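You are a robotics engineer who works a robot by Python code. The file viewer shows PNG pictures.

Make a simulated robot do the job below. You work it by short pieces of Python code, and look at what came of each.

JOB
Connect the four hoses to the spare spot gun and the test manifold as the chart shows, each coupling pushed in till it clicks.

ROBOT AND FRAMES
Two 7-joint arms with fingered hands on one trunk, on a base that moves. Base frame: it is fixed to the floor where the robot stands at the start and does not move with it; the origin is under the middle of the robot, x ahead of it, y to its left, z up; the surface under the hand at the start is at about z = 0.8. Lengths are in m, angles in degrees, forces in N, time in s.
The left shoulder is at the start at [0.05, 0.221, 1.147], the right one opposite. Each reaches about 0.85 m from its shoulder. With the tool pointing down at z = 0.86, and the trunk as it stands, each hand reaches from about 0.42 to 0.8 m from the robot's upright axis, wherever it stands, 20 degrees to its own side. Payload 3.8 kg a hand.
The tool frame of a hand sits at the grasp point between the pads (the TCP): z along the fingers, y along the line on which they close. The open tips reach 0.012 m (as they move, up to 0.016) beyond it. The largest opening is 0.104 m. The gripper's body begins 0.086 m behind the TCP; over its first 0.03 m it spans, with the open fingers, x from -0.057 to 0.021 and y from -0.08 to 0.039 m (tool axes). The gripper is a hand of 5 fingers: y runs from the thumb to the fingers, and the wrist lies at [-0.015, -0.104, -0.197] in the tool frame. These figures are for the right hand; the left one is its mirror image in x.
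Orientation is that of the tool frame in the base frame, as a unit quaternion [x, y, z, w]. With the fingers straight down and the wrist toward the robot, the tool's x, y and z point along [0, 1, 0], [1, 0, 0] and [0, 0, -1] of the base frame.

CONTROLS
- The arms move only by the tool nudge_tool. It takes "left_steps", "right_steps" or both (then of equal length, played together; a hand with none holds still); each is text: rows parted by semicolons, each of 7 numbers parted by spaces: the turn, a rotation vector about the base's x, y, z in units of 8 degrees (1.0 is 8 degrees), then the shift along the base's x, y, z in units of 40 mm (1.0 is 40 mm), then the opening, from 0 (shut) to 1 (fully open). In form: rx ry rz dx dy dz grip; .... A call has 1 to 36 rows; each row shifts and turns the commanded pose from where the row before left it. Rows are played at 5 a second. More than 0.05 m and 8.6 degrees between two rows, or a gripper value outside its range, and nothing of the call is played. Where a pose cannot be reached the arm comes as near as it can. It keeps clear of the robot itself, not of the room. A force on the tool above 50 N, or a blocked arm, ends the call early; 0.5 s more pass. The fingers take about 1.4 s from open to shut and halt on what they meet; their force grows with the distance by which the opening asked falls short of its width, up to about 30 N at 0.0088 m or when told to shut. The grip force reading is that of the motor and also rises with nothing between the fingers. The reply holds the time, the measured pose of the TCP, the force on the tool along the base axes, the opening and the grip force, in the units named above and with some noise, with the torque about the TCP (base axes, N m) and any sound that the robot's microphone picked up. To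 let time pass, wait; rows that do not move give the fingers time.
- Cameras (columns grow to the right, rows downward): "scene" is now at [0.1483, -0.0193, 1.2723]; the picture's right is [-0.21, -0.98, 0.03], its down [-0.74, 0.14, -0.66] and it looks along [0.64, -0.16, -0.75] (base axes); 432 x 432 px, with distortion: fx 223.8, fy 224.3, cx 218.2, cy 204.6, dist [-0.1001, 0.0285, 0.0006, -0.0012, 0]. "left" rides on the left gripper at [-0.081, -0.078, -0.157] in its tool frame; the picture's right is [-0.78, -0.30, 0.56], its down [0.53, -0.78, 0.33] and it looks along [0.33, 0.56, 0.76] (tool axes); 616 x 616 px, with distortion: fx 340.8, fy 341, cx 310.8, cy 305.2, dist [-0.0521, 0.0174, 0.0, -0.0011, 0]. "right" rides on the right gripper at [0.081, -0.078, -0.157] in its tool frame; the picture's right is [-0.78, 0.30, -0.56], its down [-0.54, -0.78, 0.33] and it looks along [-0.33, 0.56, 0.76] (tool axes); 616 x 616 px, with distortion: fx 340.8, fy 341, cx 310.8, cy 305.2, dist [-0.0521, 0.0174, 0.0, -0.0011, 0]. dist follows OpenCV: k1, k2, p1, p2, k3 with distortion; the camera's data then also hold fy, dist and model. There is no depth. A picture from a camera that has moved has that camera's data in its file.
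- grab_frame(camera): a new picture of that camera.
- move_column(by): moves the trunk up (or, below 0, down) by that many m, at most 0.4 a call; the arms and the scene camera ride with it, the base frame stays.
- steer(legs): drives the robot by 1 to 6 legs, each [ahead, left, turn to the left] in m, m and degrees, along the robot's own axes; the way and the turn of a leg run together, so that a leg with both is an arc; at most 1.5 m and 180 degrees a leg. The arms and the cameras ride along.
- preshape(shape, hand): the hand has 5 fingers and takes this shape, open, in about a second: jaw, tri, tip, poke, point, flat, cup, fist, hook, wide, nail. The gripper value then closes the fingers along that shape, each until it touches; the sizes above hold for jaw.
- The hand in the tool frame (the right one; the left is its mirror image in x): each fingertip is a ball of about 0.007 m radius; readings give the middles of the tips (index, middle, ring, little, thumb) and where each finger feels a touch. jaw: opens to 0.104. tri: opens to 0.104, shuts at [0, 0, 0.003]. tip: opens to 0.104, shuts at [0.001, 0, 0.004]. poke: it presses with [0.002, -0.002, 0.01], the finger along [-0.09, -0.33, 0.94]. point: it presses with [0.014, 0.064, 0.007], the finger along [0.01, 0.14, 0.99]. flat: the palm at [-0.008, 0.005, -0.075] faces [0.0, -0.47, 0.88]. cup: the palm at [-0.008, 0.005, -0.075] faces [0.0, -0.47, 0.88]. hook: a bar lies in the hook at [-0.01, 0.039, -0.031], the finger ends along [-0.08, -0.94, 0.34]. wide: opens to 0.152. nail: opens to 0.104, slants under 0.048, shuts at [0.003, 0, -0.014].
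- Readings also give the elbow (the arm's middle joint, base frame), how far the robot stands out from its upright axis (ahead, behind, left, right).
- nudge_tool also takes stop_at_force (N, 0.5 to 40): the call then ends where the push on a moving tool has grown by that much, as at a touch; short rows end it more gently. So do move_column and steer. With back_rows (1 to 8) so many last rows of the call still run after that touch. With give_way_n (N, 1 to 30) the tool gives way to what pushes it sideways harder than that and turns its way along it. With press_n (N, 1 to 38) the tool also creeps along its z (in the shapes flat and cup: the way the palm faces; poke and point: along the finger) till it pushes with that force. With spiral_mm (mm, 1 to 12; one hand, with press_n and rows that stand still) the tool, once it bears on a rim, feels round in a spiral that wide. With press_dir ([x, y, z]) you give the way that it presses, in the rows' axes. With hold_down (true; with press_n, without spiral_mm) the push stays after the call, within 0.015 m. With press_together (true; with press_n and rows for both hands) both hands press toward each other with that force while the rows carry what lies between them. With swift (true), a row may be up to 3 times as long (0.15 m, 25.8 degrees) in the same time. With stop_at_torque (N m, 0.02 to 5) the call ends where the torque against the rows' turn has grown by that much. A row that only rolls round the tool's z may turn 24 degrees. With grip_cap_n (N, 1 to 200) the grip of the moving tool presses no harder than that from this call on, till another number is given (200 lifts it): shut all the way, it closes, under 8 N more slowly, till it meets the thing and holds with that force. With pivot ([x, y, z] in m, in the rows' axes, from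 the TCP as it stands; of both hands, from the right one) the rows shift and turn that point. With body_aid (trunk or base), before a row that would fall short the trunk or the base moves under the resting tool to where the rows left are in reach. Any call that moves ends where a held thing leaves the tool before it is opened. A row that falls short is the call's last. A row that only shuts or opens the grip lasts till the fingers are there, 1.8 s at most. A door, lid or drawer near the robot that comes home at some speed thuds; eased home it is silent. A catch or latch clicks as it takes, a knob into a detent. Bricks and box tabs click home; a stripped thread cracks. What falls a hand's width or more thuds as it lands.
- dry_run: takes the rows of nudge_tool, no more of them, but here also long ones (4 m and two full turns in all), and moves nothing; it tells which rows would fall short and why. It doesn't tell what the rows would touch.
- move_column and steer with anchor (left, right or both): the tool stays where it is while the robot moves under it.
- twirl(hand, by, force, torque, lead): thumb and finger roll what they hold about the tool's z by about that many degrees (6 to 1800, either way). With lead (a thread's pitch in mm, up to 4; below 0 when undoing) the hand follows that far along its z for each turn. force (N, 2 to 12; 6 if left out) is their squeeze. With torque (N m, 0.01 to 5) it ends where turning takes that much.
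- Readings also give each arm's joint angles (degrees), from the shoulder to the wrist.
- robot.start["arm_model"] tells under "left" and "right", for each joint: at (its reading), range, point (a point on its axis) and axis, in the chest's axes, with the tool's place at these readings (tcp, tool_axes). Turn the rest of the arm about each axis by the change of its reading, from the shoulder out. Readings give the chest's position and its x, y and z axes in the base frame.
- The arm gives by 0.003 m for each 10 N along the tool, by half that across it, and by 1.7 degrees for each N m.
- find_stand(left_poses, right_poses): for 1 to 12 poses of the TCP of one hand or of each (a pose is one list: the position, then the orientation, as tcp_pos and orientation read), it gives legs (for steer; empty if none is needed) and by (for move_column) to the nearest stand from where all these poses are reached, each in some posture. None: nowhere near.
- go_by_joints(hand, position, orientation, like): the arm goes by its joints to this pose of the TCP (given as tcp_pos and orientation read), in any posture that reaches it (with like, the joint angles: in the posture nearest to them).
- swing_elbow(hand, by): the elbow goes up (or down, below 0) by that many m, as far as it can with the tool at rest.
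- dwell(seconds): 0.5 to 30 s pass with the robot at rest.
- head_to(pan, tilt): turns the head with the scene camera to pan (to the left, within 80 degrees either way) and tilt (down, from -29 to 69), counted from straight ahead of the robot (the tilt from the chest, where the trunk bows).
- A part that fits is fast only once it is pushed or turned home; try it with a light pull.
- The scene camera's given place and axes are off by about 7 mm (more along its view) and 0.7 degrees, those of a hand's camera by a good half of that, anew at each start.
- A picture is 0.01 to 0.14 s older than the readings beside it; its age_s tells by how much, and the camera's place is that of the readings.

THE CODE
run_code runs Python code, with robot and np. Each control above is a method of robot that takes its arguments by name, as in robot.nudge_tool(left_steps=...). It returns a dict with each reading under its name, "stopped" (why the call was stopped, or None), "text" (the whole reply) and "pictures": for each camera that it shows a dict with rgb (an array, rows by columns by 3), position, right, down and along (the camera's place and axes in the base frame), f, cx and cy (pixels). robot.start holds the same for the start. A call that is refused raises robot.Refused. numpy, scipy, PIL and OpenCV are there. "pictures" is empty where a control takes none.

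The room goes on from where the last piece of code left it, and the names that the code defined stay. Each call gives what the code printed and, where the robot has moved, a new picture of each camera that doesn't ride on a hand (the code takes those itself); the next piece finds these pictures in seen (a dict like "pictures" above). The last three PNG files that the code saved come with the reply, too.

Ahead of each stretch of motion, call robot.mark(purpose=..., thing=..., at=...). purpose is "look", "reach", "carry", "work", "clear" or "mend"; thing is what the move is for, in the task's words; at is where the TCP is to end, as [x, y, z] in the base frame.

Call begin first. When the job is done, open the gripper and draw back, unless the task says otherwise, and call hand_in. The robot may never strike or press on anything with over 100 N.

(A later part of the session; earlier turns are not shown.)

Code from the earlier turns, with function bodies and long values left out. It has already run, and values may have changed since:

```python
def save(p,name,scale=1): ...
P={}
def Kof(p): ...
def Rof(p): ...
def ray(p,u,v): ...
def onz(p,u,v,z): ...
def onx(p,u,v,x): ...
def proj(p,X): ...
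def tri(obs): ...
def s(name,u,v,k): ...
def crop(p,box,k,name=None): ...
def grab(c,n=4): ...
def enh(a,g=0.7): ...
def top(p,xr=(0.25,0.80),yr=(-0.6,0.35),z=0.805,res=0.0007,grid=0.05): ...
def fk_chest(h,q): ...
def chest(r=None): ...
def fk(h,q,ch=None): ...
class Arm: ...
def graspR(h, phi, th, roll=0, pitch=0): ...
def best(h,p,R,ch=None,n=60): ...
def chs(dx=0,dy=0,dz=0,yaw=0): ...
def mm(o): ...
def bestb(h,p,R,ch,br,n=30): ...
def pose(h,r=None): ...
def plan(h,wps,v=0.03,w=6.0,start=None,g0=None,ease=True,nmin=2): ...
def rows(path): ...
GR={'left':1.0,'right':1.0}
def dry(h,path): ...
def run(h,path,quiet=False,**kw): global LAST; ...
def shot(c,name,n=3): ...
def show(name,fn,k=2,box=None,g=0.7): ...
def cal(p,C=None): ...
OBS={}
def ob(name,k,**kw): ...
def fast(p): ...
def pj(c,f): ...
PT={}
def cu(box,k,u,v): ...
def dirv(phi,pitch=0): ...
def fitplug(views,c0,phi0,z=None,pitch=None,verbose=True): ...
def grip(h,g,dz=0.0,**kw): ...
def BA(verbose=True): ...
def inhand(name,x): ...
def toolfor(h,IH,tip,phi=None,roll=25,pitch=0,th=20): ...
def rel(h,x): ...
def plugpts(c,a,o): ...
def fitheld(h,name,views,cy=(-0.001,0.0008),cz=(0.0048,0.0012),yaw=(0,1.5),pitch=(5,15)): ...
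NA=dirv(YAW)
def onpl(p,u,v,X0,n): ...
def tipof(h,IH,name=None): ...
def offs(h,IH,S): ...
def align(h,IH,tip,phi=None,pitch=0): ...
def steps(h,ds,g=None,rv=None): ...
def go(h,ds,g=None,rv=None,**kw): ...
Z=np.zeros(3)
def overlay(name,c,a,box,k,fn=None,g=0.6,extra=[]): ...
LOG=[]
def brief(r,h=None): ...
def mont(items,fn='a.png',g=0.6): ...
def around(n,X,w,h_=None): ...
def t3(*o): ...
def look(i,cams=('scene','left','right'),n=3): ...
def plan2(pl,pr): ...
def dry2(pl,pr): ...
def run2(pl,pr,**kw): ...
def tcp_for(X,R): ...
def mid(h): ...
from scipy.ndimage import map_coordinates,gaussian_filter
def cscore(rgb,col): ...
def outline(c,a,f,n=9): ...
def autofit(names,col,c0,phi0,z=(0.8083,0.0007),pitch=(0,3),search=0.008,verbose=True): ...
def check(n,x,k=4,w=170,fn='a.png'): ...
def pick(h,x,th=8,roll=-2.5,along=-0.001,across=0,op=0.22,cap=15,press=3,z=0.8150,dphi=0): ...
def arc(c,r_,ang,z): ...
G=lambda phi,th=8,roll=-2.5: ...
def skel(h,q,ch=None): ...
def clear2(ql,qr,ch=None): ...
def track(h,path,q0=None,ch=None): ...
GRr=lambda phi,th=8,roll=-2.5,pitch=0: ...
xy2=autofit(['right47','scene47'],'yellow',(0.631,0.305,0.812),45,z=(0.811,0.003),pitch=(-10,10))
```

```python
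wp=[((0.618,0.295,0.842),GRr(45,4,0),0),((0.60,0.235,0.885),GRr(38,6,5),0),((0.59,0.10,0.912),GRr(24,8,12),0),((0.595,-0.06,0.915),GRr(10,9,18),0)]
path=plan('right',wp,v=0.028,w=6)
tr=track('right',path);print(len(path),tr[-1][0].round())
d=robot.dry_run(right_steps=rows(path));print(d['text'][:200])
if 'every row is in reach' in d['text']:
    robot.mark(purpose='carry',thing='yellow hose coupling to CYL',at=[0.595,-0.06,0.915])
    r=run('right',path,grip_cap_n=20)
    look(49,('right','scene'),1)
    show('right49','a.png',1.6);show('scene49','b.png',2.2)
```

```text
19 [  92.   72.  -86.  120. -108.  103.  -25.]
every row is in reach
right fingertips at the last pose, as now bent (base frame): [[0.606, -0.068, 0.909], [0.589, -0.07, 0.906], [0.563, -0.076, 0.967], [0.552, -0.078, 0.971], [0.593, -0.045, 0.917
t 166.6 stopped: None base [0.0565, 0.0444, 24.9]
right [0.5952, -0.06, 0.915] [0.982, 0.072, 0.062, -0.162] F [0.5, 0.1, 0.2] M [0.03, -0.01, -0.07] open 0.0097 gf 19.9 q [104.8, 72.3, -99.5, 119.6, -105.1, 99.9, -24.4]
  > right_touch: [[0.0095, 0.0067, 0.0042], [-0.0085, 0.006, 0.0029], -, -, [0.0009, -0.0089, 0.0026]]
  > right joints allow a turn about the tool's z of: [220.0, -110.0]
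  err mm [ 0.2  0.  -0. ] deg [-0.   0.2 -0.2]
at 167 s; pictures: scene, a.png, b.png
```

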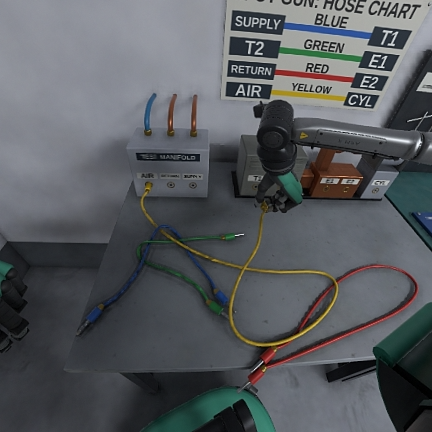

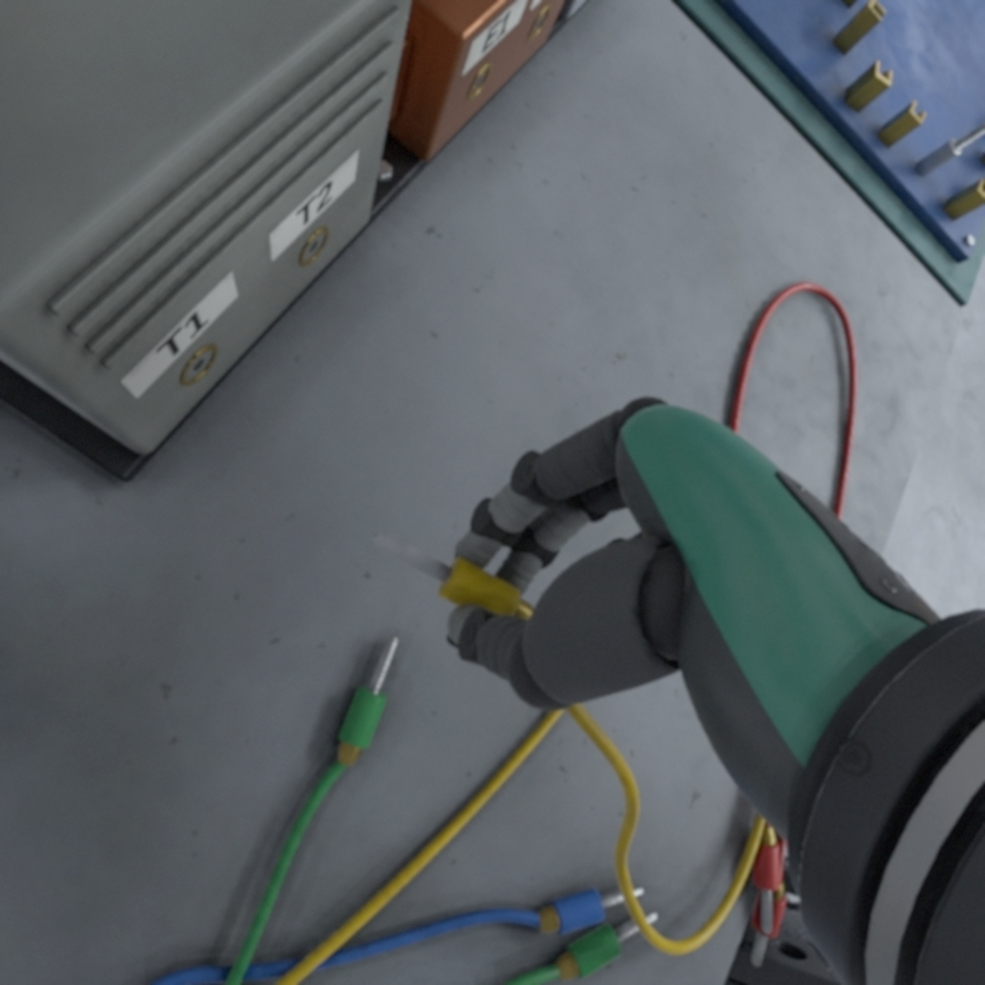

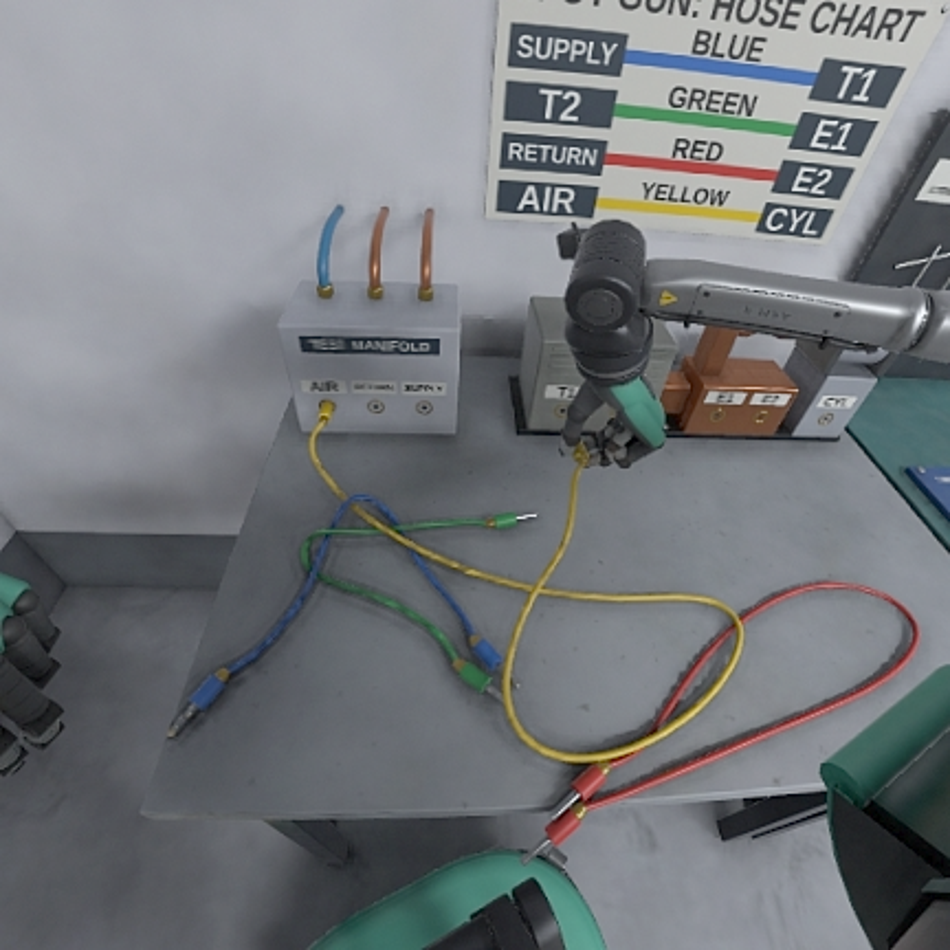

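```python
look(50,('scene','left','right'),1)
top(cal(P['scene50']),(0.20,0.68),(-0.55,0.35),0.804,0.0009).save('a.png')
mont([('scene49',(215,310,305,400),6),('scene50',(215,310,305,400),6)],'b.png')
mont([('left50',(100,120,300,320),4)],'c.png')
```

```text
at 172 s; pictures: a.png, b.png, c.png
```

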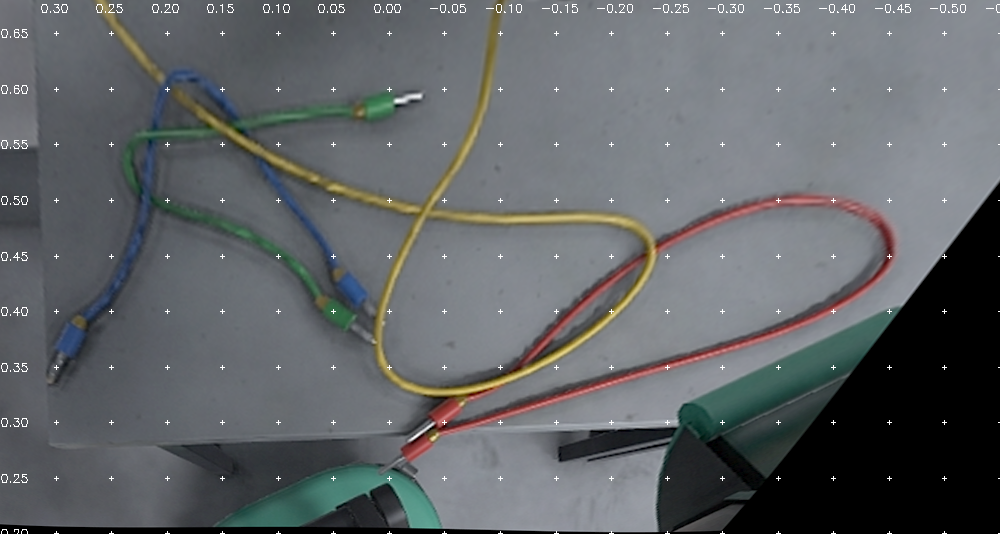

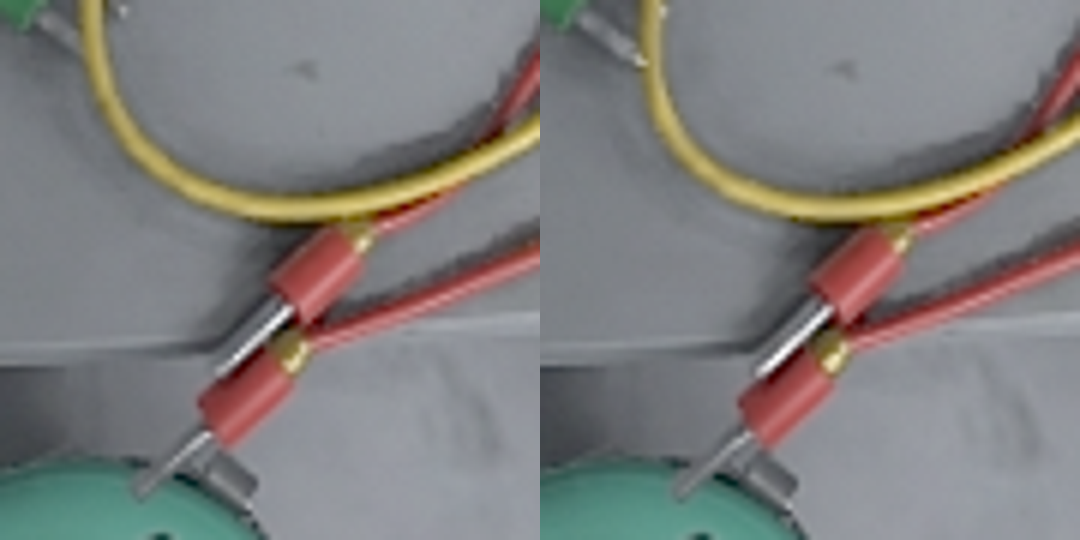

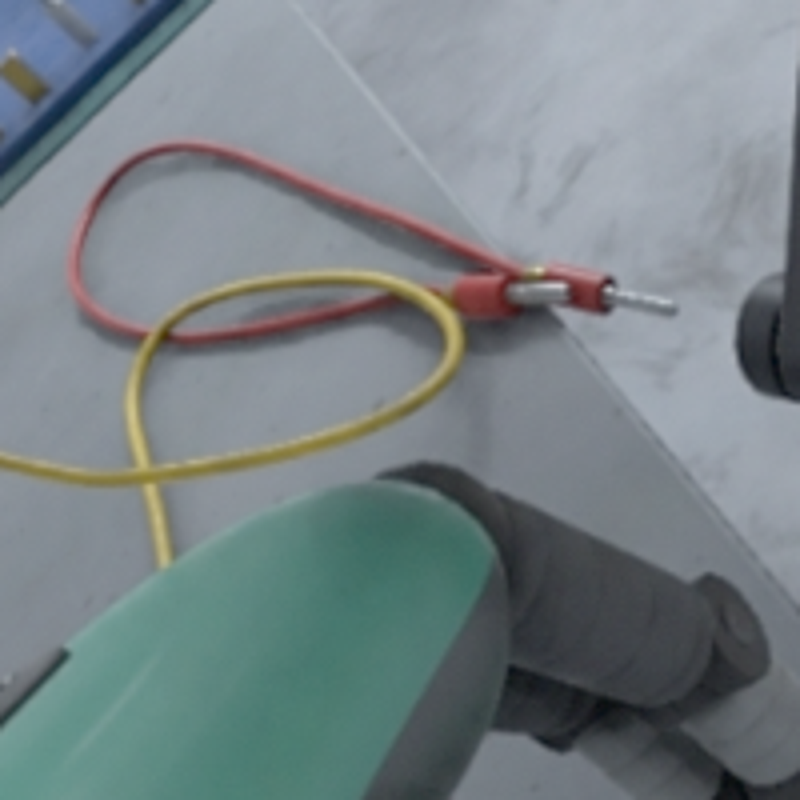

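```python
tp,tR=pose('right');a0=tR@dirv(0,8)
xh=autofit(['right50'],'yellow',tp+tR@[0,-0.001,0.002],np.degrees(np.arctan2(a0[1],a0[0])),z=((tp+tR@[0,-0.001,0.002])[2],0.002),pitch=(np.degrees(np.arcsin(a0[2])),8),search=0.002)
IH=inhand('right50',xh);check('right50',xh,k=6,w=130,fn='a.png')
IH0=(np.array([0,-0.0015,0.0025]),dirv(0,-0)*0+np.array([np.cos(np.radians(8)),0,np.sin(np.radians(8))]))
S=np.array([0.760,-0.485,0.8475])
p,R=toolfor('right',IH0,S-NA*0.024,roll=22,th=8);print(p.round(3))
wp=[((0.625,-0.13,0.95),GRr(8,9,20),0),((0.655,-0.28,0.95),GRr(4,9,22),0),((0.678,-0.43,0.895),R,0),(p,R,0)]
path=plan('right',wp,v=0.028,w=6)
d=robot.dry_run(right_steps=rows(path));print(len(path),d['text'][:100])
if 'every row is in reach' in d['text']:
    robot.mark(purpose='carry',thing='yellow hose coupling to CYL',at=p.tolist())
    r=run('right',path,grip_cap_n=20)
    look(51,('right','scene'),1)
    show('right51','b.png',1.6);show('scene51','c.png',2.2)
```

```text
auto [ 0.5945 -0.0611  0.9095] phi 18.8 pitch 18.5 score 13.1
in hand centre [-1.6  2.6  4.8] axis [ 0.9648 -0.2388 -0.1098] tip [40.1 -7.7  0. ]
[ 0.693 -0.49   0.849]
22 every row is in reach
right fingertips at the last pose, as now bent (base frame): [[0.7, -0.494, 0.
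t 175.8 stopped: stopped in row 12 (right hand): the held thing left the tool; the commanded pose is now the measured one base [0.0565, 0.0444, 24.9]
right [0.6538, -0.2723, 0.9496] [0.979, 0.022, 0.071, -0.192] F [0.3, -0.3, -0.2] M [-0.01, -0.02, 0.0] open 0.0015 gf 12.6 q [109.5, 97.2, -96.6, 105.2, -107.2, 95.3, -58.4]
  > right joints allow a turn about the tool's z of: [260.0, -90.0]
  > heard: thud
  > stopped in row 12 (right hand): the held thing left the tool; the commanded pose is now the measured one
  EXTRA {'heard': 'thud', 'stopped in row 12 (right hand)': 'the held thing left the tool; the commanded pose is now the measured one'}
  err mm [-38.7 217.5 100.4] deg [-0.1 -1.1  1.8]
at 176 s; pictures: scene, a.png, b.png, c.png
```

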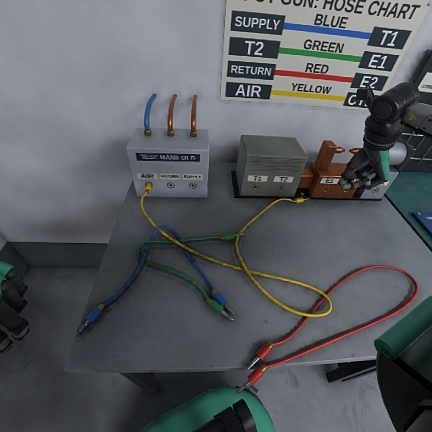

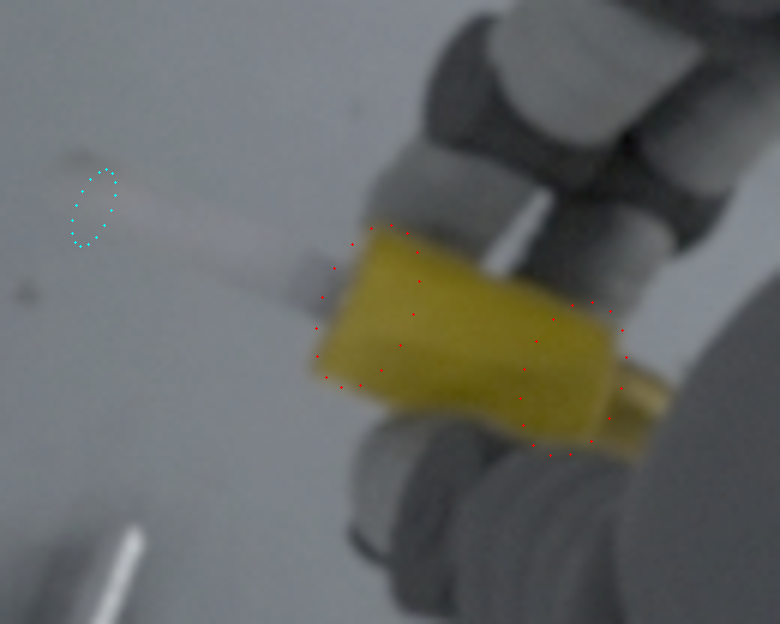

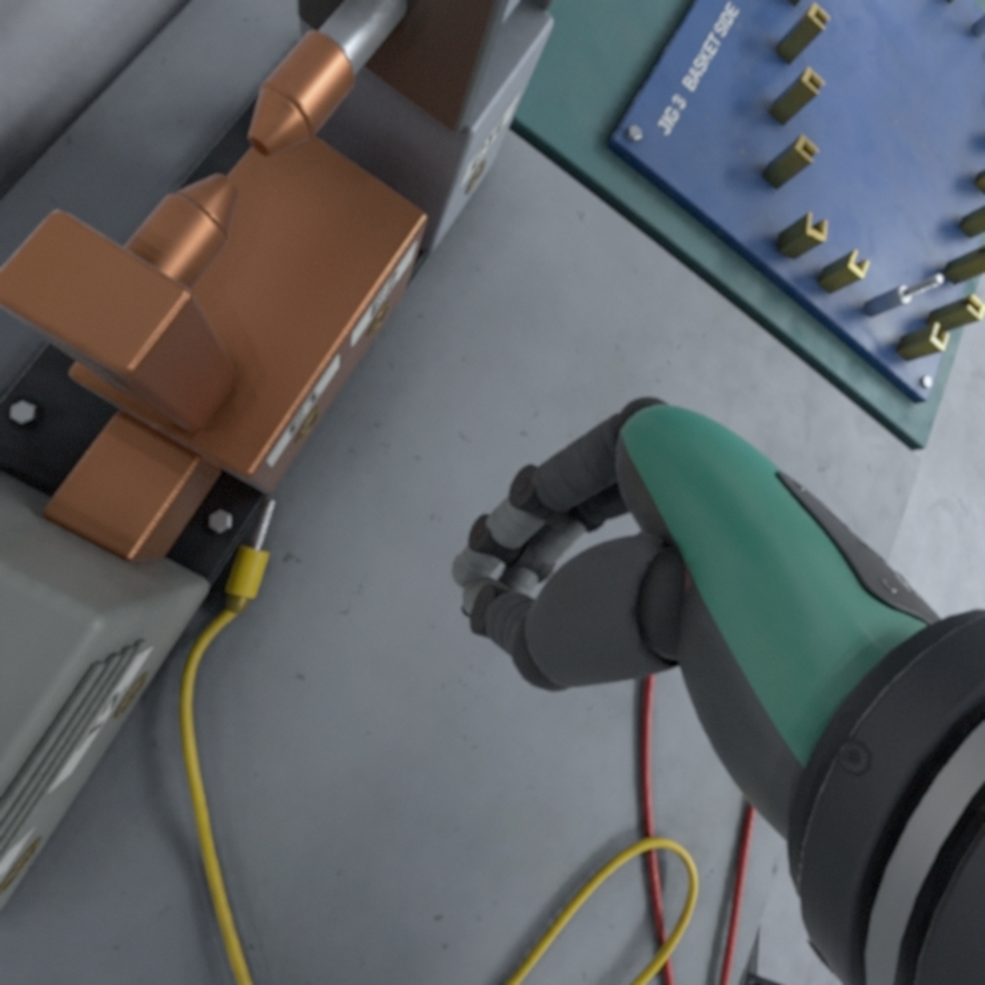

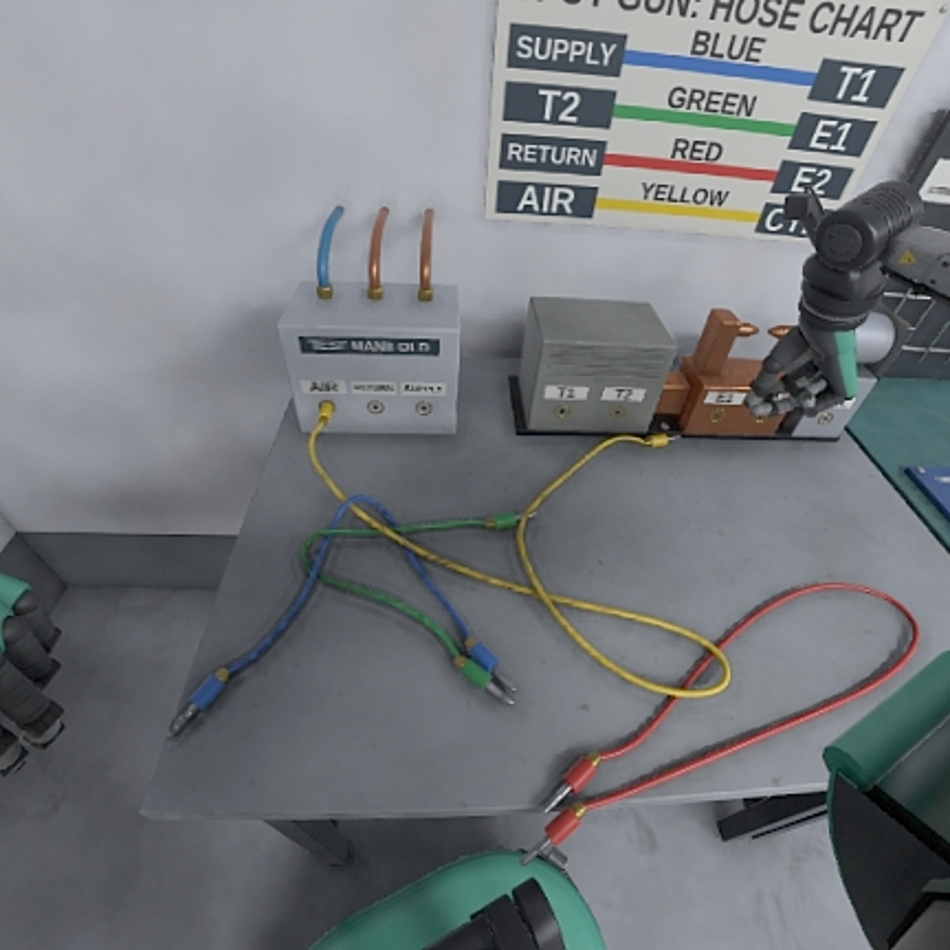

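```python
mont([(n,(230,305,360,415),4) for n in ('right48','right49','right50')],'a.png',g=0.5)
mont([(n,(270,305,400,415),4) for n in ('left44','left45')],'b.png',g=0.5)
import re
for t in LOG:
    m=re.search(r'left_touch|right_touch',t)
    if m:
        h=m.group(0).split('_')[0]
        L=t.split('\n')
        g=lambda key:[l for l in L if l.strip().startswith(key)]
        print(L[0][:40],'|',' '.join(x.split(':',1)[1].strip() for k in (h+'_opening',h+'_grasp_force',h+'_shape',h+'_touch') for x in g(k))[:200])
print(LOG[-2])
```

```text
time_s: 37.0 | 0.0111 4.8 tri [[0.0057, 0.0052, 0.0061], [-0.0079, 0.0074, 0.0052], -, -, [-0.0023, -0.008, 0.0047]]
time_s: 47.7 | 0.0018 20.0 tip [[0.0019, 0.0075, 0.0062], -, -, -, [0.001, -0.0011, 0.0047]]
time_s: 49.2 | 0.0016 27.8 tip [[0.0017, 0.0087, 0.0052], -, -, -, [0.001, -0.0004, 0.0051]]
time_s: 50.9 | 0.0016 27.9 tip [[0.0013, 0.0093, 0.0046], -, -, -, [-0.0001, -0.0009, 0.0046]]
time_s: 52.9 | 0.0017 28.1 tip [[0.0005, 0.0092, 0.0054], -, -, -, [-0.0008, -0.001, 0.0039]]
time_s: 53.7 | 0.002 28.5 tip [[-0.0001, 0.0089, 0.0052], -, -, -, [0.0001, -0.0006, 0.0039]]
time_s: 55.1 | 0.0019 28.1 tip [[0.0008, 0.0084, 0.0049], -, -, -, [0.0013, -0.0016, 0.0038]]
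time_s: 56.4 | 0.0015 27.6 tip [[0.0018, 0.0074, 0.0048], -, -, -, [0.001, -0.0012, 0.0046]]
time_s: 71.2 | 0.0105 12.3 tri [[0.0079, 0.0068, 0.0051], [-0.0094, 0.0072, 0.0034], -, -, [0.0003, -0.0078, 0.0026]]
time_s: 74.5 | 0.0102 15.0 tri [[0.0088, 0.0071, 0.004], [-0.0083, 0.0078, 0.0031], -, -, [-0.0003, -0.0081, 0.0036]]
time_s: 93.5 | 0.0125 13.8 tip [[-0.0011, 0.0065, 0.0036], -, -, -, [-0.0021, -0.0046, 0.0037]]
time_s: 95.2 | 0.0125 14.1 tip [[-0.0003, 0.0062, 0.0036], -, -, -, [-0.0017, -0.005, 0.0048]]
time_s: 98.2 | 0.0125 13.7 tip [[-0.0008, 0.0057, 0.0039], -, -, -, [-0.0011, -0.0052, 0.0042]]
time_s: 98.9 | 0.0125 13.8 tip [[-0.0009, 0.006, 0.0044], -, -, -, [-0.0023, -0.005, 0.0041]]
time_s: 101.9 | 0.0124 14.0 tip [[-0.0011, 0.006, 0.0036], -, -, -, [-0.0013, -0.0054, 0.0046]]
time_s: 106.8 | 0.0124 13.8 tip [[-0.0007, 0.0059, 0.0044], -, -, -, [-0.0015, -0.0044, 0.0041]]
time_s: 113.5 | 0.0103 13.5 tip [[0.0002, 0.0066, 0.0038], -, -, -, [0.0001, -0.0038, 0.0031]]
time_s: 116.5 | 0.0001 8.1 tip [[0.001, 0.005, 0.0063], -, -, -, [-0.0005, -0.0038, 0.005]]
time_s: 130.8 | 0.0104 14.8 tri [[-0.0095, 0.0067, 0.0049], [0.01, 0.0078, 0.0058], -, -, [0.0005, -0.0091, 0.0036]]
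time_s: 135.0 | 0.0095 20.2 tri [[-0.0081, 0.0062, 0.0052], [0.01, 0.0069, 0.0041], -, -, [-0.0001, -0.008, 0.0042]]
time_s: 143.7 | 0.0091 7.8 tri [[-0.0094, 0.005, 0.0053], [0.0108, 0.0091, 0.0109], -, -, [-0.0001, -0.0119, 0.0051]]
time_s: 147.9 | 0.0107 19.7 tri [[-0.0067, 0.0071, 0.0053], [0.0081, 0.0069, 0.0024], -, -, [0.0004, -0.0099, 0.003]]
time_s: 150.0 | 0.0101 20.6 tri [[-0.0077, 0.0059, 0.0047], [0.0073, 0.0067, 0.0026], -, -, [-0.0002, -0.0093, 0.0033]]
time_s: 162.5 | 0.012 15.2 tri [[0.0084, 0.0056, 0.0044], [-0.0081, 0.0055, 0.003], -, -, [0.0018, -0.0122, 0.0036]]
time_s: 166.6 | 0.0097 19.9 tri [[0.0095, 0.0067, 0.0042], [-0.0085, 0.006, 0.0029], -, -, [0.0009, -0.0089, 0.0026]]
time_s: 166.6
left_tcp_pos: [0.3019, 0.3605, 0.9192]
left_orientation: [0.992, -0.106, -0.073, 0.015]
left_contact_force: [0.1, -0.2, -0.1]
left_moment: [-0.01, -0.01, -0.04]
left_opening: 0.0278
left_grasp_force: 0.0
left_shape: tri
left_fingertips: [[-0.0089, 0.0197, 0.0039], [0.008, 0.0199, 0.0044], [0.0253, -0.0066, -0.0555], [0.0368, -0.0076, -0.0623], [-0.0005, -0.0207, 0.0016]]
left_joint angles: [79.7, 62.0, -74.3, 109.4, 121.8, -92.1, -76.7]
left_elbow: [0.0477, 0.5553, 1.0995]
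right_tcp_pos: [0.5952, -0.06, 0.915]
right_orientation: [0.982, 0.072, 0.062, -0.162]
right_contact_force: [0.5, 0.1, 0.2]
right_moment: [0.03, -0.01, -0.07]
right_opening: 0.0097
right_grasp_force: 19.9
right_shape: tri
right_fingertips: [[0.0089, 0.0116, 0.0047], [-0.0096, 0.0099, 0.0035], [-0.0255, -0.0048, -0.066], [-0.0376, -0.0045, -0.0706], [0.0014, -0.0139, 0.0032]]
right_touch: [[0.0095, 0.0067, 0.0042], [-0.0085, 0.006, 0.0029], -, -, [0.0009, -0.0089, 0.0026]]
right_joint angles: [104.8, 72.3, -99.5, 119.6, -105.1, 99.9, -24.4]
right_elbow: [0.4172, -0.329, 1.1495]
right joints allow a turn about the tool's z of: [220.0, -110.0]
trunk travel left (down, up): [-0.223, 0.234]
robot x, y, heading: [0.0565, 0.0444, 24.9]
stands out: [0.519, 0.389, 0.537, 0.56]
chest position: [0.0678, 0.0477, 1.1506]
chest axes: [[0.8978, 0.4162, -0.1441], [-0.4206, 0.9072, 0.0001], [0.1308, 0.0605, 0.9896]]
head pan, tilt: [-25.1, 35.9]
at 176 s; pictures: a.png, b.png
```

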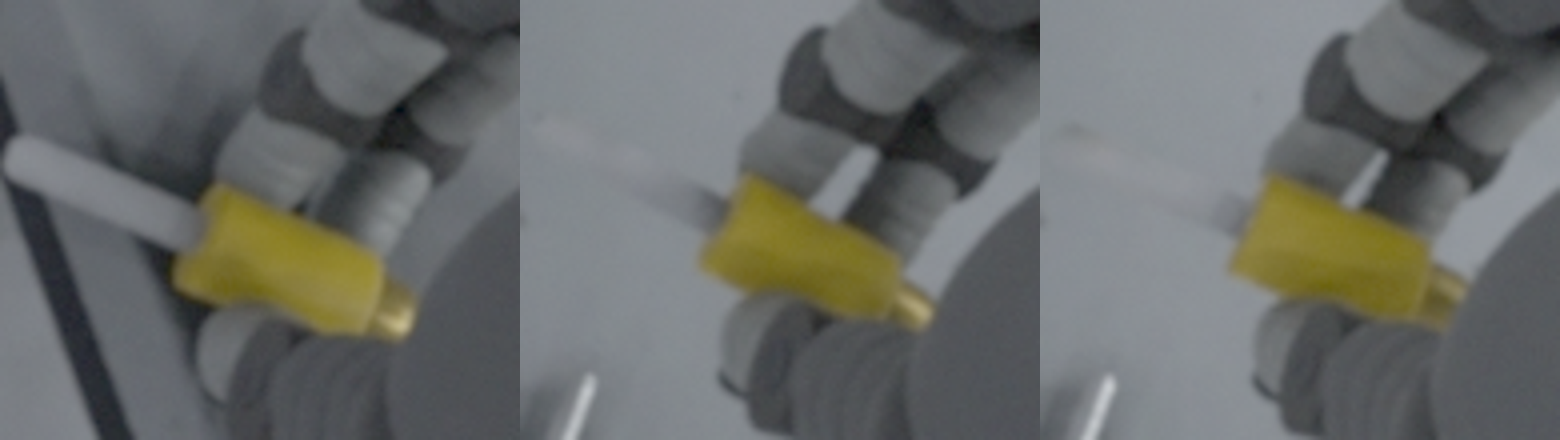

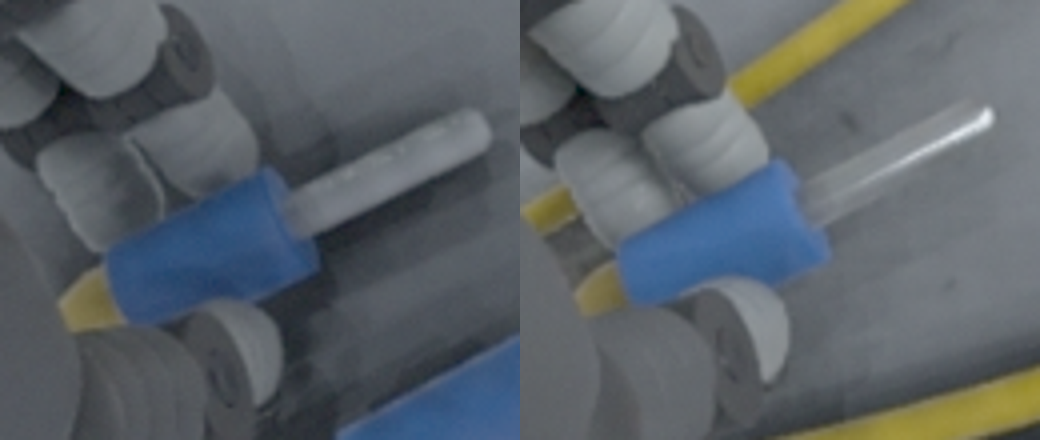

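```python
look(52,('right','scene','left'),3)
xy2=autofit(['right52','scene52'],'yellow',(0.728,-0.225,0.810),-80,z=(0.810,0.003),pitch=(-5,10),search=0.012)
check('right52',xy2,k=6,w=140,fn='a.png')
top(cal(P['right52']),(0.55,0.82),(-0.40,-0.02),0.806,0.0004).save('b.png')
top(cal(P['scene52']),(0.25,0.80),(-0.58,0.35),0.804,0.0009).save('c.png')
for t in LOG:
    if 'snap' in t: print(t[:1500])
```

```text
auto [ 0.736  -0.221   0.8121] phi -73.1 pitch 1.5 score 39.9
time_s: 52.9
left_tcp_pos: [0.392, 0.371, 1.156]
left_orientation: [0.538, 0.843, 0.001, 0.001]
left_contact_force: [-0.1, -0.2, 0.6]
left_mean force: [-0.05, 0.24, -0.04]
left_moment: [-0.02, 0.0, 0.02]
left_opening: 0.102
left_grasp_force: 0.0
left_shape: tri
left_fingertips: [[-0.0089, 0.0576, 0.0026], [0.0094, 0.059, 0.0042], [0.0251, -0.008, -0.0552], [0.0364, -0.0082, -0.062], [0.0001, -0.06, 0.0024]]
left_joint angles: [90.7, 44.7, -41.9, 120.9, 69.0, -115.4, 58.3]
left_elbow: [0.1327, 0.5344, 1.1387]
right_tcp_pos: [0.6964, 0.2468, 0.8546]
right_orientation: [0.909, -0.039, 0.395, -0.126]
right_contact_force: [-20.7, -1.9, 3.4]
right_mean force: [-23.25, -1.46, 2.72]
right_moment: [0.03, 0.09, -0.18]
right_opening: 0.0017
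right_grasp_force: 28.1
right_shape: tip
right_fingertips: [[0.0017, 0.0119, 0.0037], [-0.0092, -0.002, -0.0588], [-0.0248, -0.0048, -0.0655], [-0.0375, -0.0046, -0.0693], [-0.0013, -0.0058, 0.0027]]
right_touch: [[0.0005, 0.0092, 0.0054], -, -, -, [-0.0008, -0.001, 0.0039]]
right_joint angles: [86.0, 0.3, -98.5, 51.3, -137.0, 96.0, 11.0]
right_elbow: [0.4431, 0.008, 1.0804]
right joints allow a turn about the tool's z of: [200.0, -100.0]
trunk travel left (down, up): [-0.224, 0.233]
robot x, y, heading: [0.0565, 0.0444, 24.9]
stands out: [0.683, 0.389, 0.49, 0.357]
chest position: [0.0629, 0.0476, 1.1507]
chest axes: [[0.8984, 0.4163, -0.1396], [-0.4206, 0.9073, -0.001], [0.1262, 0.0596, 0.9902]]
head pan, tilt: [-25.1, 35.9]
heard: snap
at 176 s; pictures: a.png, b.png, c.png
```

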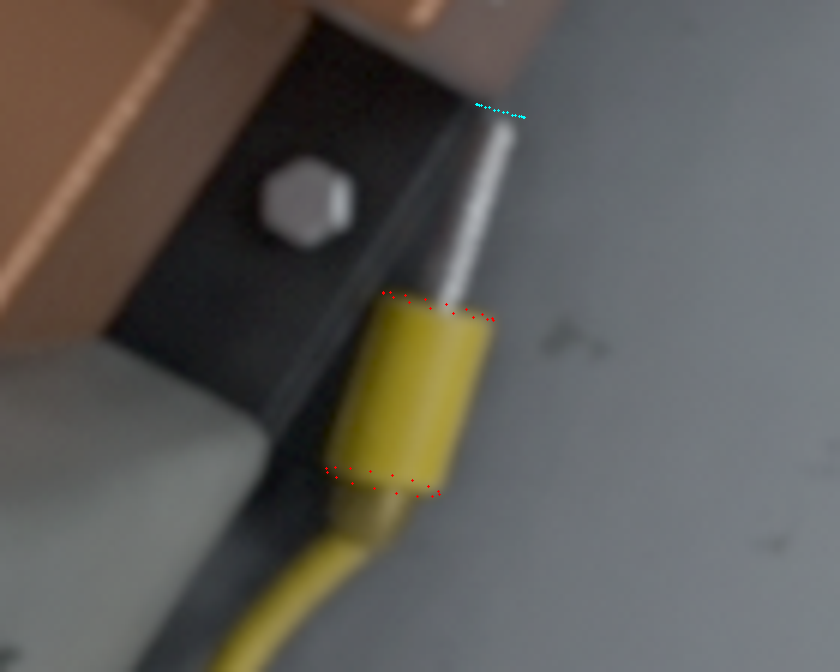

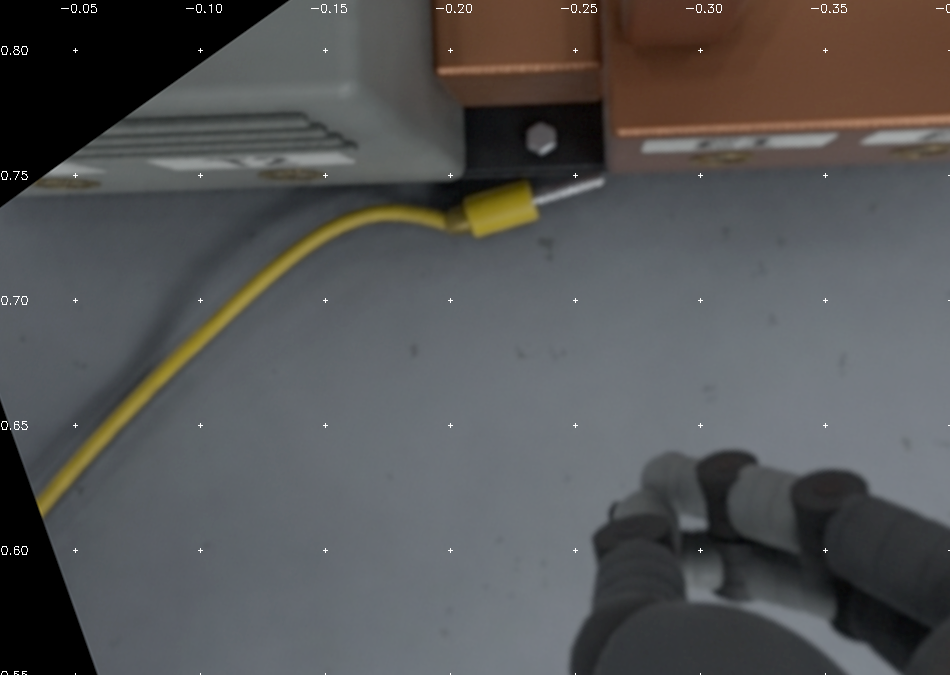

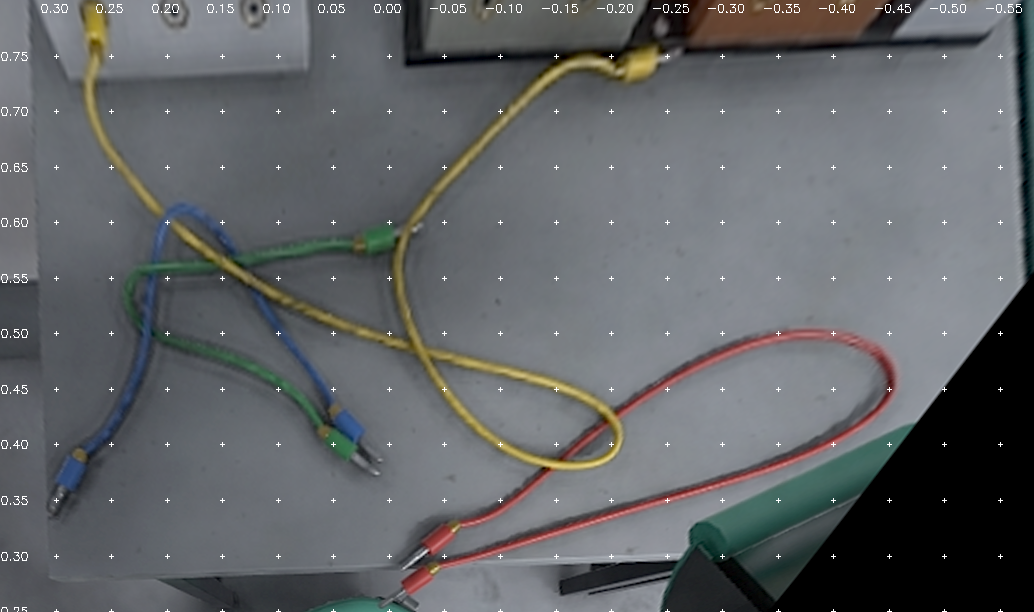

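```python
def trace(names,col,guess,zr=(0.802,0.87),w=0.02,sig=0.8):
    """for each guess point (x,y,heading) find the 3-D hose centre in the cross plane"""
    D=[]
    for n in names:
        p=cal(P[n]);S=gaussian_filter(cscore(p['rgb'],col),sig);D.append((p,S))
    out=[]
    for gx,gy,hd in guess:
        n_=np.array([-np.sin(np.radians(hd)),np.cos(np.radians(hd)),0]);s_=np.arange(-w,w,0.0004);z_=np.arange(*zr,0.0005)
        X=np.array([gx,gy,0])+s_[:,None,None]*n_+z_[None,:,None]*np.array([0,0,1.]);T=0
        for p,S in D:
            uv=proj(p,X.reshape(-1,3));v=map_coordinates(S,[uv[:,1],uv[:,0]],order=1,cval=0).reshape(X.shape[:2]);v=np.clip(v,0,None);T=T+gaussian_filter(v/max(v.max(),1e-6),3)
        i,j=np.unravel_index(T.argmax(),T.shape);out.append(X[i,j]);print(X[i,j].round(4),round(T.max()/len(D),2))
    return np.array(out)
H=trace(['right52','scene52'],'yellow',[(0.732,-0.185,-100),(0.722,-0.155,-60),(0.70,-0.125,-48),(0.68,-0.10,-48),(0.655,-0.075,-45),(0.63,-0.05,-42)])
ch=chest()
for p,phi in [((0.685,-0.11,0.825),-48),((0.64,-0.2,0.84),-35),((0.60,-0.35,0.84),-5),((0.56,-0.44,0.825),15)]:
    print(p,phi,[(ro,bestb('right',p,GRr(phi,8,ro),ch,1,40)) for ro in (0,15,30)])
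```

```text
[ 0.7348 -0.1855  0.8115] 0.87
[ 0.7251 -0.1532  0.8225] 0.86
[ 0.6994 -0.1255  0.832 ] 0.86
[ 0.6803 -0.0997  0.8185] 0.77
[ 0.6581 -0.0719  0.806 ] 0.91
[ 0.6263 -0.0542  0.8305] 0.9
(0.685, -0.11, 0.825) -48 [(0, (13, [103, 39, -125, 60, -77, 102, 2])), (15, (24, [106, 53, -120, 79, -84, 91, 10])), (30, (34, [101, 67, -110, 93, -95, 81, 15]))]
(0.64, -0.2, 0.84) -35 [(0, (8, [101, 65, -112, 89, -99, 107, -4])), (15, (20, [106, 76, -114, 99, -100, 95, -3])), (30, (32, [86, 88, -92, 107, -102, 83, -5]))]
(0.6, -0.35, 0.84) -5 [(0, (26, [57, 99, -72, 111, -123, 89, -38])), (15, (35, [72, 106, -84, 109, -112, 77, -46])), (30, (23, [-36, 58, 50, 104, -120, 92, -67]))]
(0.56, -0.44, 0.825) 15 [(0, (9, [-57, 52, 56, 114, -147, 80, -81])), (15, (27, [-39, 46, 57, 106, -137, 86, -99])), (30, (27, [-39, 51, 60, 94, -120, 88, -106]))]
at 176 s; pictures: none, as the robot has not moved
```

```python
robot.mark(purpose='mend',thing='yellow hose, dropped end',at=[0.672,-0.112,0.872])
path=plan('right',[((0.66,-0.19,0.925),GRr(-22,8,20),0.25),((0.672,-0.112,0.872),GRr(-48,6,16),0.25)],v=0.025,w=6,g0=0.0)
d=robot.dry_run(right_steps=rows(path));print(len(path),d['text'][:100])
if 'every row is in reach' in d['text']:
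    r=run('right',path)
    look(53,('right','scene'),3)
    show('right53','a.png',1.6);show('scene53','b.png',2.2)
    H=trace(['right52','right53','scene52'],'yellow',[(0.732,-0.185,-100),(0.722,-0.155,-60),(0.70,-0.125,-48),(0.69,-0.112,-48),(0.68,-0.10,-48),(0.655,-0.075,-45)])
```

```text
12 every row is in reach
right fingertips at the last pose, as now bent (base frame): [[0.674, -0.12, 0
t 178.8 stopped: None base [0.0565, 0.0444, 24.9]
right [0.6707, -0.1101, 0.8704] [0.901, -0.409, 0.102, -0.107] F [0.0, 0.1, 0.6] M [0.03, -0.01, -0.03] open 0.0265 gf 0.1 q [96.9, 60.6, -97.4, 85.5, -91.7, 102.9, 10.4]
  > right joints allow a turn about the tool's z of: [160.0, -170.0]
  err mm [-1.3  1.9 -1.6] deg [0.2 0.1 0. ]
[ 0.7355 -0.1856  0.81  ] 0.84
[ 0.7268 -0.1522  0.816 ] 0.82
[ 0.7027 -0.1226  0.8185] 0.78
[ 0.6918 -0.1104  0.816 ] 0.75
[ 0.6821 -0.0981  0.8105] 0.8
[ 0.6581 -0.0719  0.806 ] 0.61
at 179 s; pictures: scene, a.png, b.png
```

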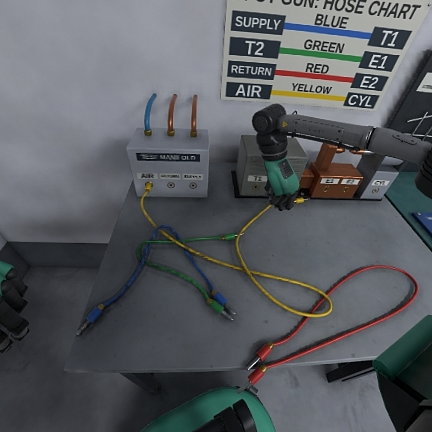

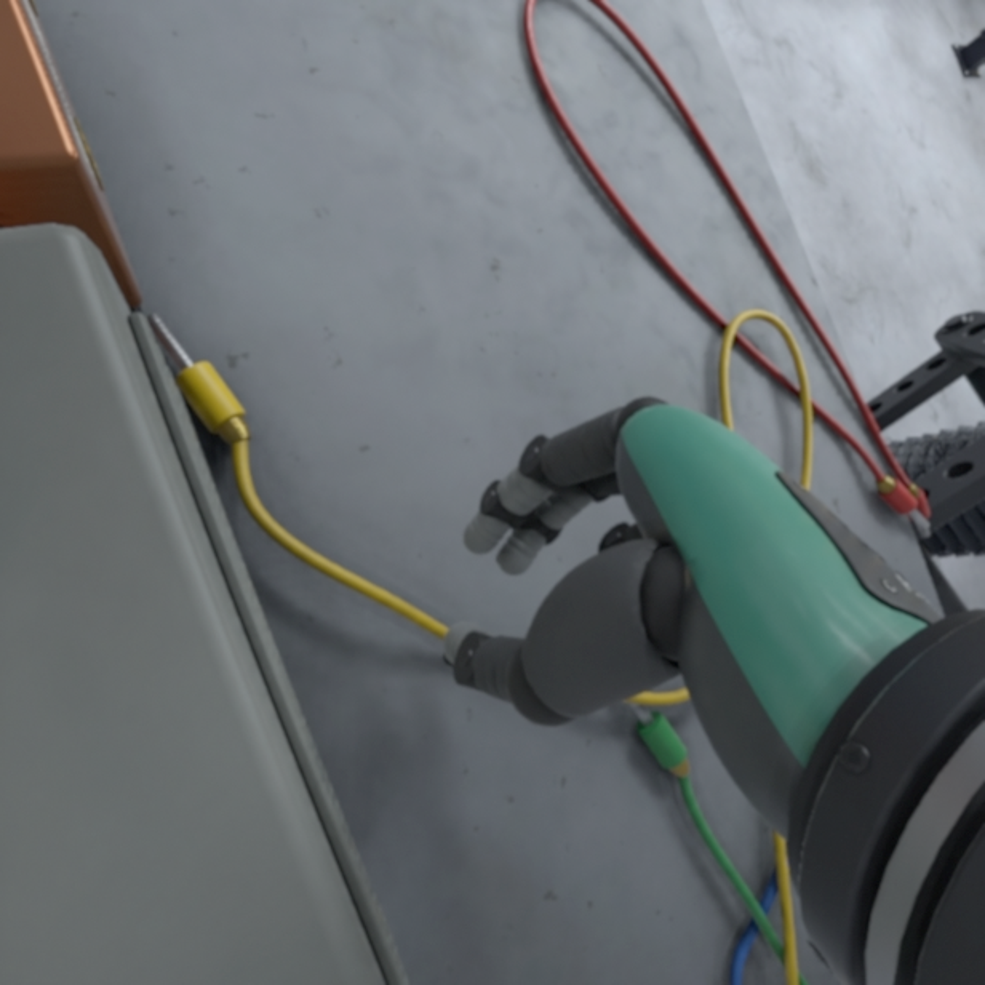

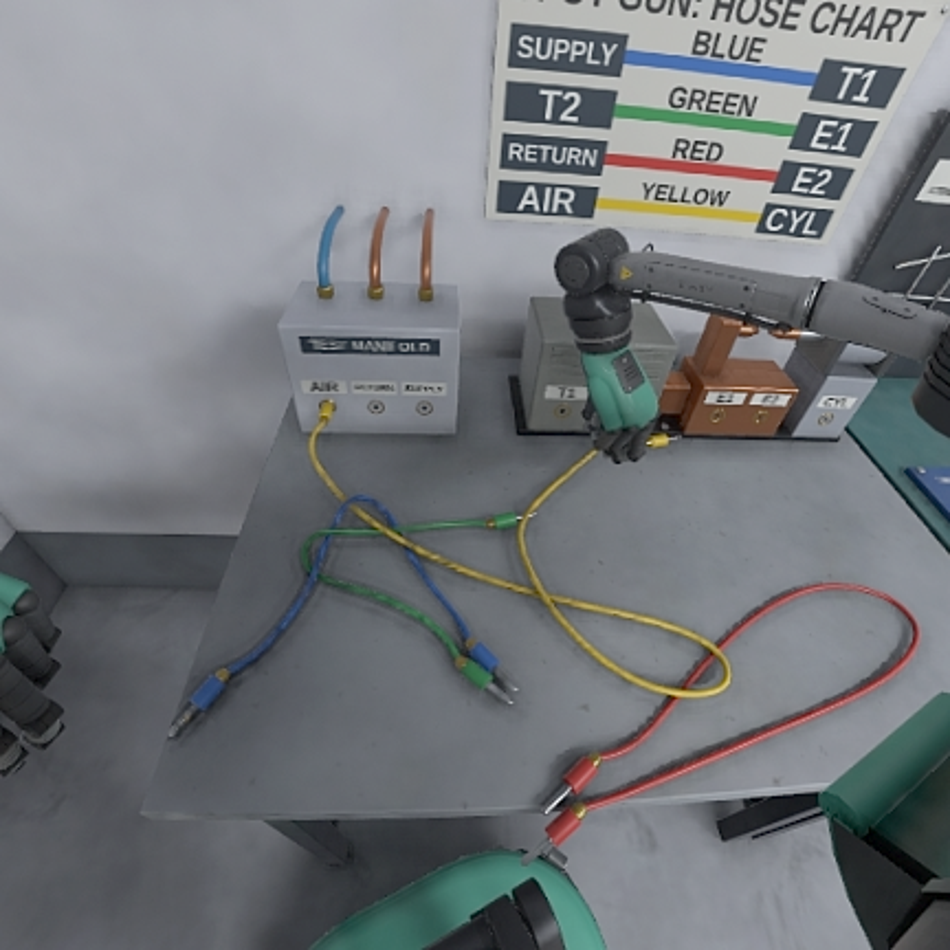

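```python
Rg=GRr(-48,6,18);pg=tcp_for((0.689,-0.107,0.8135),Rg)
wpd=[((0.668,-0.125,0.835),GRr(-48,6,22),0),((0.655,-0.22,0.85),GRr(-45,6,28),0),((0.64,-0.33,0.85),GRr(-35,6,28),0),((0.595,-0.42,0.84),GRr(-8,6,22),0),((0.565,-0.462,0.822),GRr(14,6,15),0)]
p1=plan('right',[(pg,Rg,0.2)],v=0.01)
p2=plan('right',wpd,start=(pg,Rg),g0=0,v=0.028,w=6.5)
print(len(p1),len(p2));d=robot.dry_run(right_steps=rows(p1+p2[1:]));print(d['text'][:400])
for q,e in track('right',p1+p2[1:])[::3]: print(q.round(),round(e,4))
```

```text
8 21
every row is in reach
right fingertips at the last pose, as now bent (base frame): [[0.578, -0.479, 0.816], [0.561, -0.483, 0.813], [0.537, -0.478, 0.875], [0.526, -0.481, 0.881], [0.56, -0.443, 0.826]]
[ 97.  60. -97.  86. -92. 103.  11.] 0.0
[ 95.  59. -98.  83. -93. 100.  10.] 0.0
[ 92.  58. -99.  80. -94.  95.   9.] 0.0
[ 93.  65. -98.  90. -95.  93.  11.] 0.0
[ 94.  76. -98.  97. -97.  91.   6.] 0.0
[ 95.  90. -98. 100. -99.  86.  -9.] 0.0
[  94.  101.  -98.   97. -101.   82.  -34.] 0.0
[  92.  110.  -99.   98. -106.   76.  -61.] 0.0
[  90.  115. -101.   99. -110.   69.  -76.] 0.0
[  89.  118. -102.  101. -113.   63.  -84.] 0.0
at 179 s; pictures: scene
```

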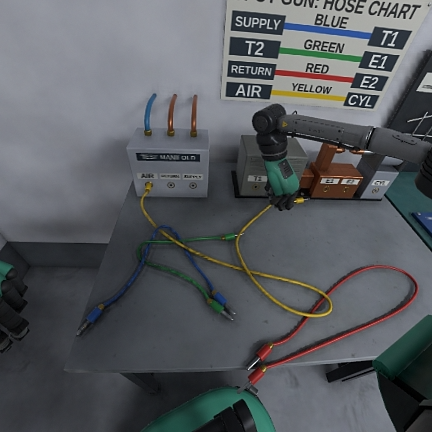

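```python
robot.mark(purpose='mend',thing='yellow hose, dropped end',at=pg.tolist())
r=run('right',p1,stop_at_force=4)
if r['stopped'] is None:
    e=pg-pose('right')[0]
    r=robot.nudge_tool(right_steps=steps('right',[e*0.7],0.18)+'; '+steps('right',[Z],0),grip_cap_n=8);GR['right']=0;brief(r,'right');print(r['right_fingertips'])
shot('right','right54',1);show('right54','a.png',3,(120,200,420,480))
```

```text
t 181.4 stopped: None base [0.0565, 0.0444, 24.9]
right [0.6887, -0.1075, 0.8203] [0.899, -0.407, 0.112, -0.121] F [0.0, 0.0, -0.1] M [-0.04, -0.02, -0.02] open 0.0217 gf 0.0 q [91.6, 57.6, -98.4, 79.9, -94.3, 95.0, 8.5]
  > right joints allow a turn about the tool's z of: [160.0, -110.0]
  err mm [ 0.7 -0.1  3.5] deg [-0.2 -0.1  0.2]
t 182.9 stopped: None base [0.0565, 0.0444, 24.9]
right [0.6878, -0.1088, 0.8161] [0.898, -0.407, 0.113, -0.122] F [0.1, 0.0, 0.1] M [0.01, 0.0, 0.01] open 0.0 gf 1.1 q [91.3, 57.7, -98.5, 80.0, -94.4, 94.7, 8.6]
  > right joints allow a turn about the tool's z of: [160.0, -110.0]
[[0.0103, 0.0054, 0.0048], [-0.0076, 0.0047, 0.0063], [-0.0254, -0.0071, -0.0545], [-0.0358, -0.0076, -0.062], [0.0005, -0.0131, 0.0046]]
at 183 s; pictures: scene, a.png
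```

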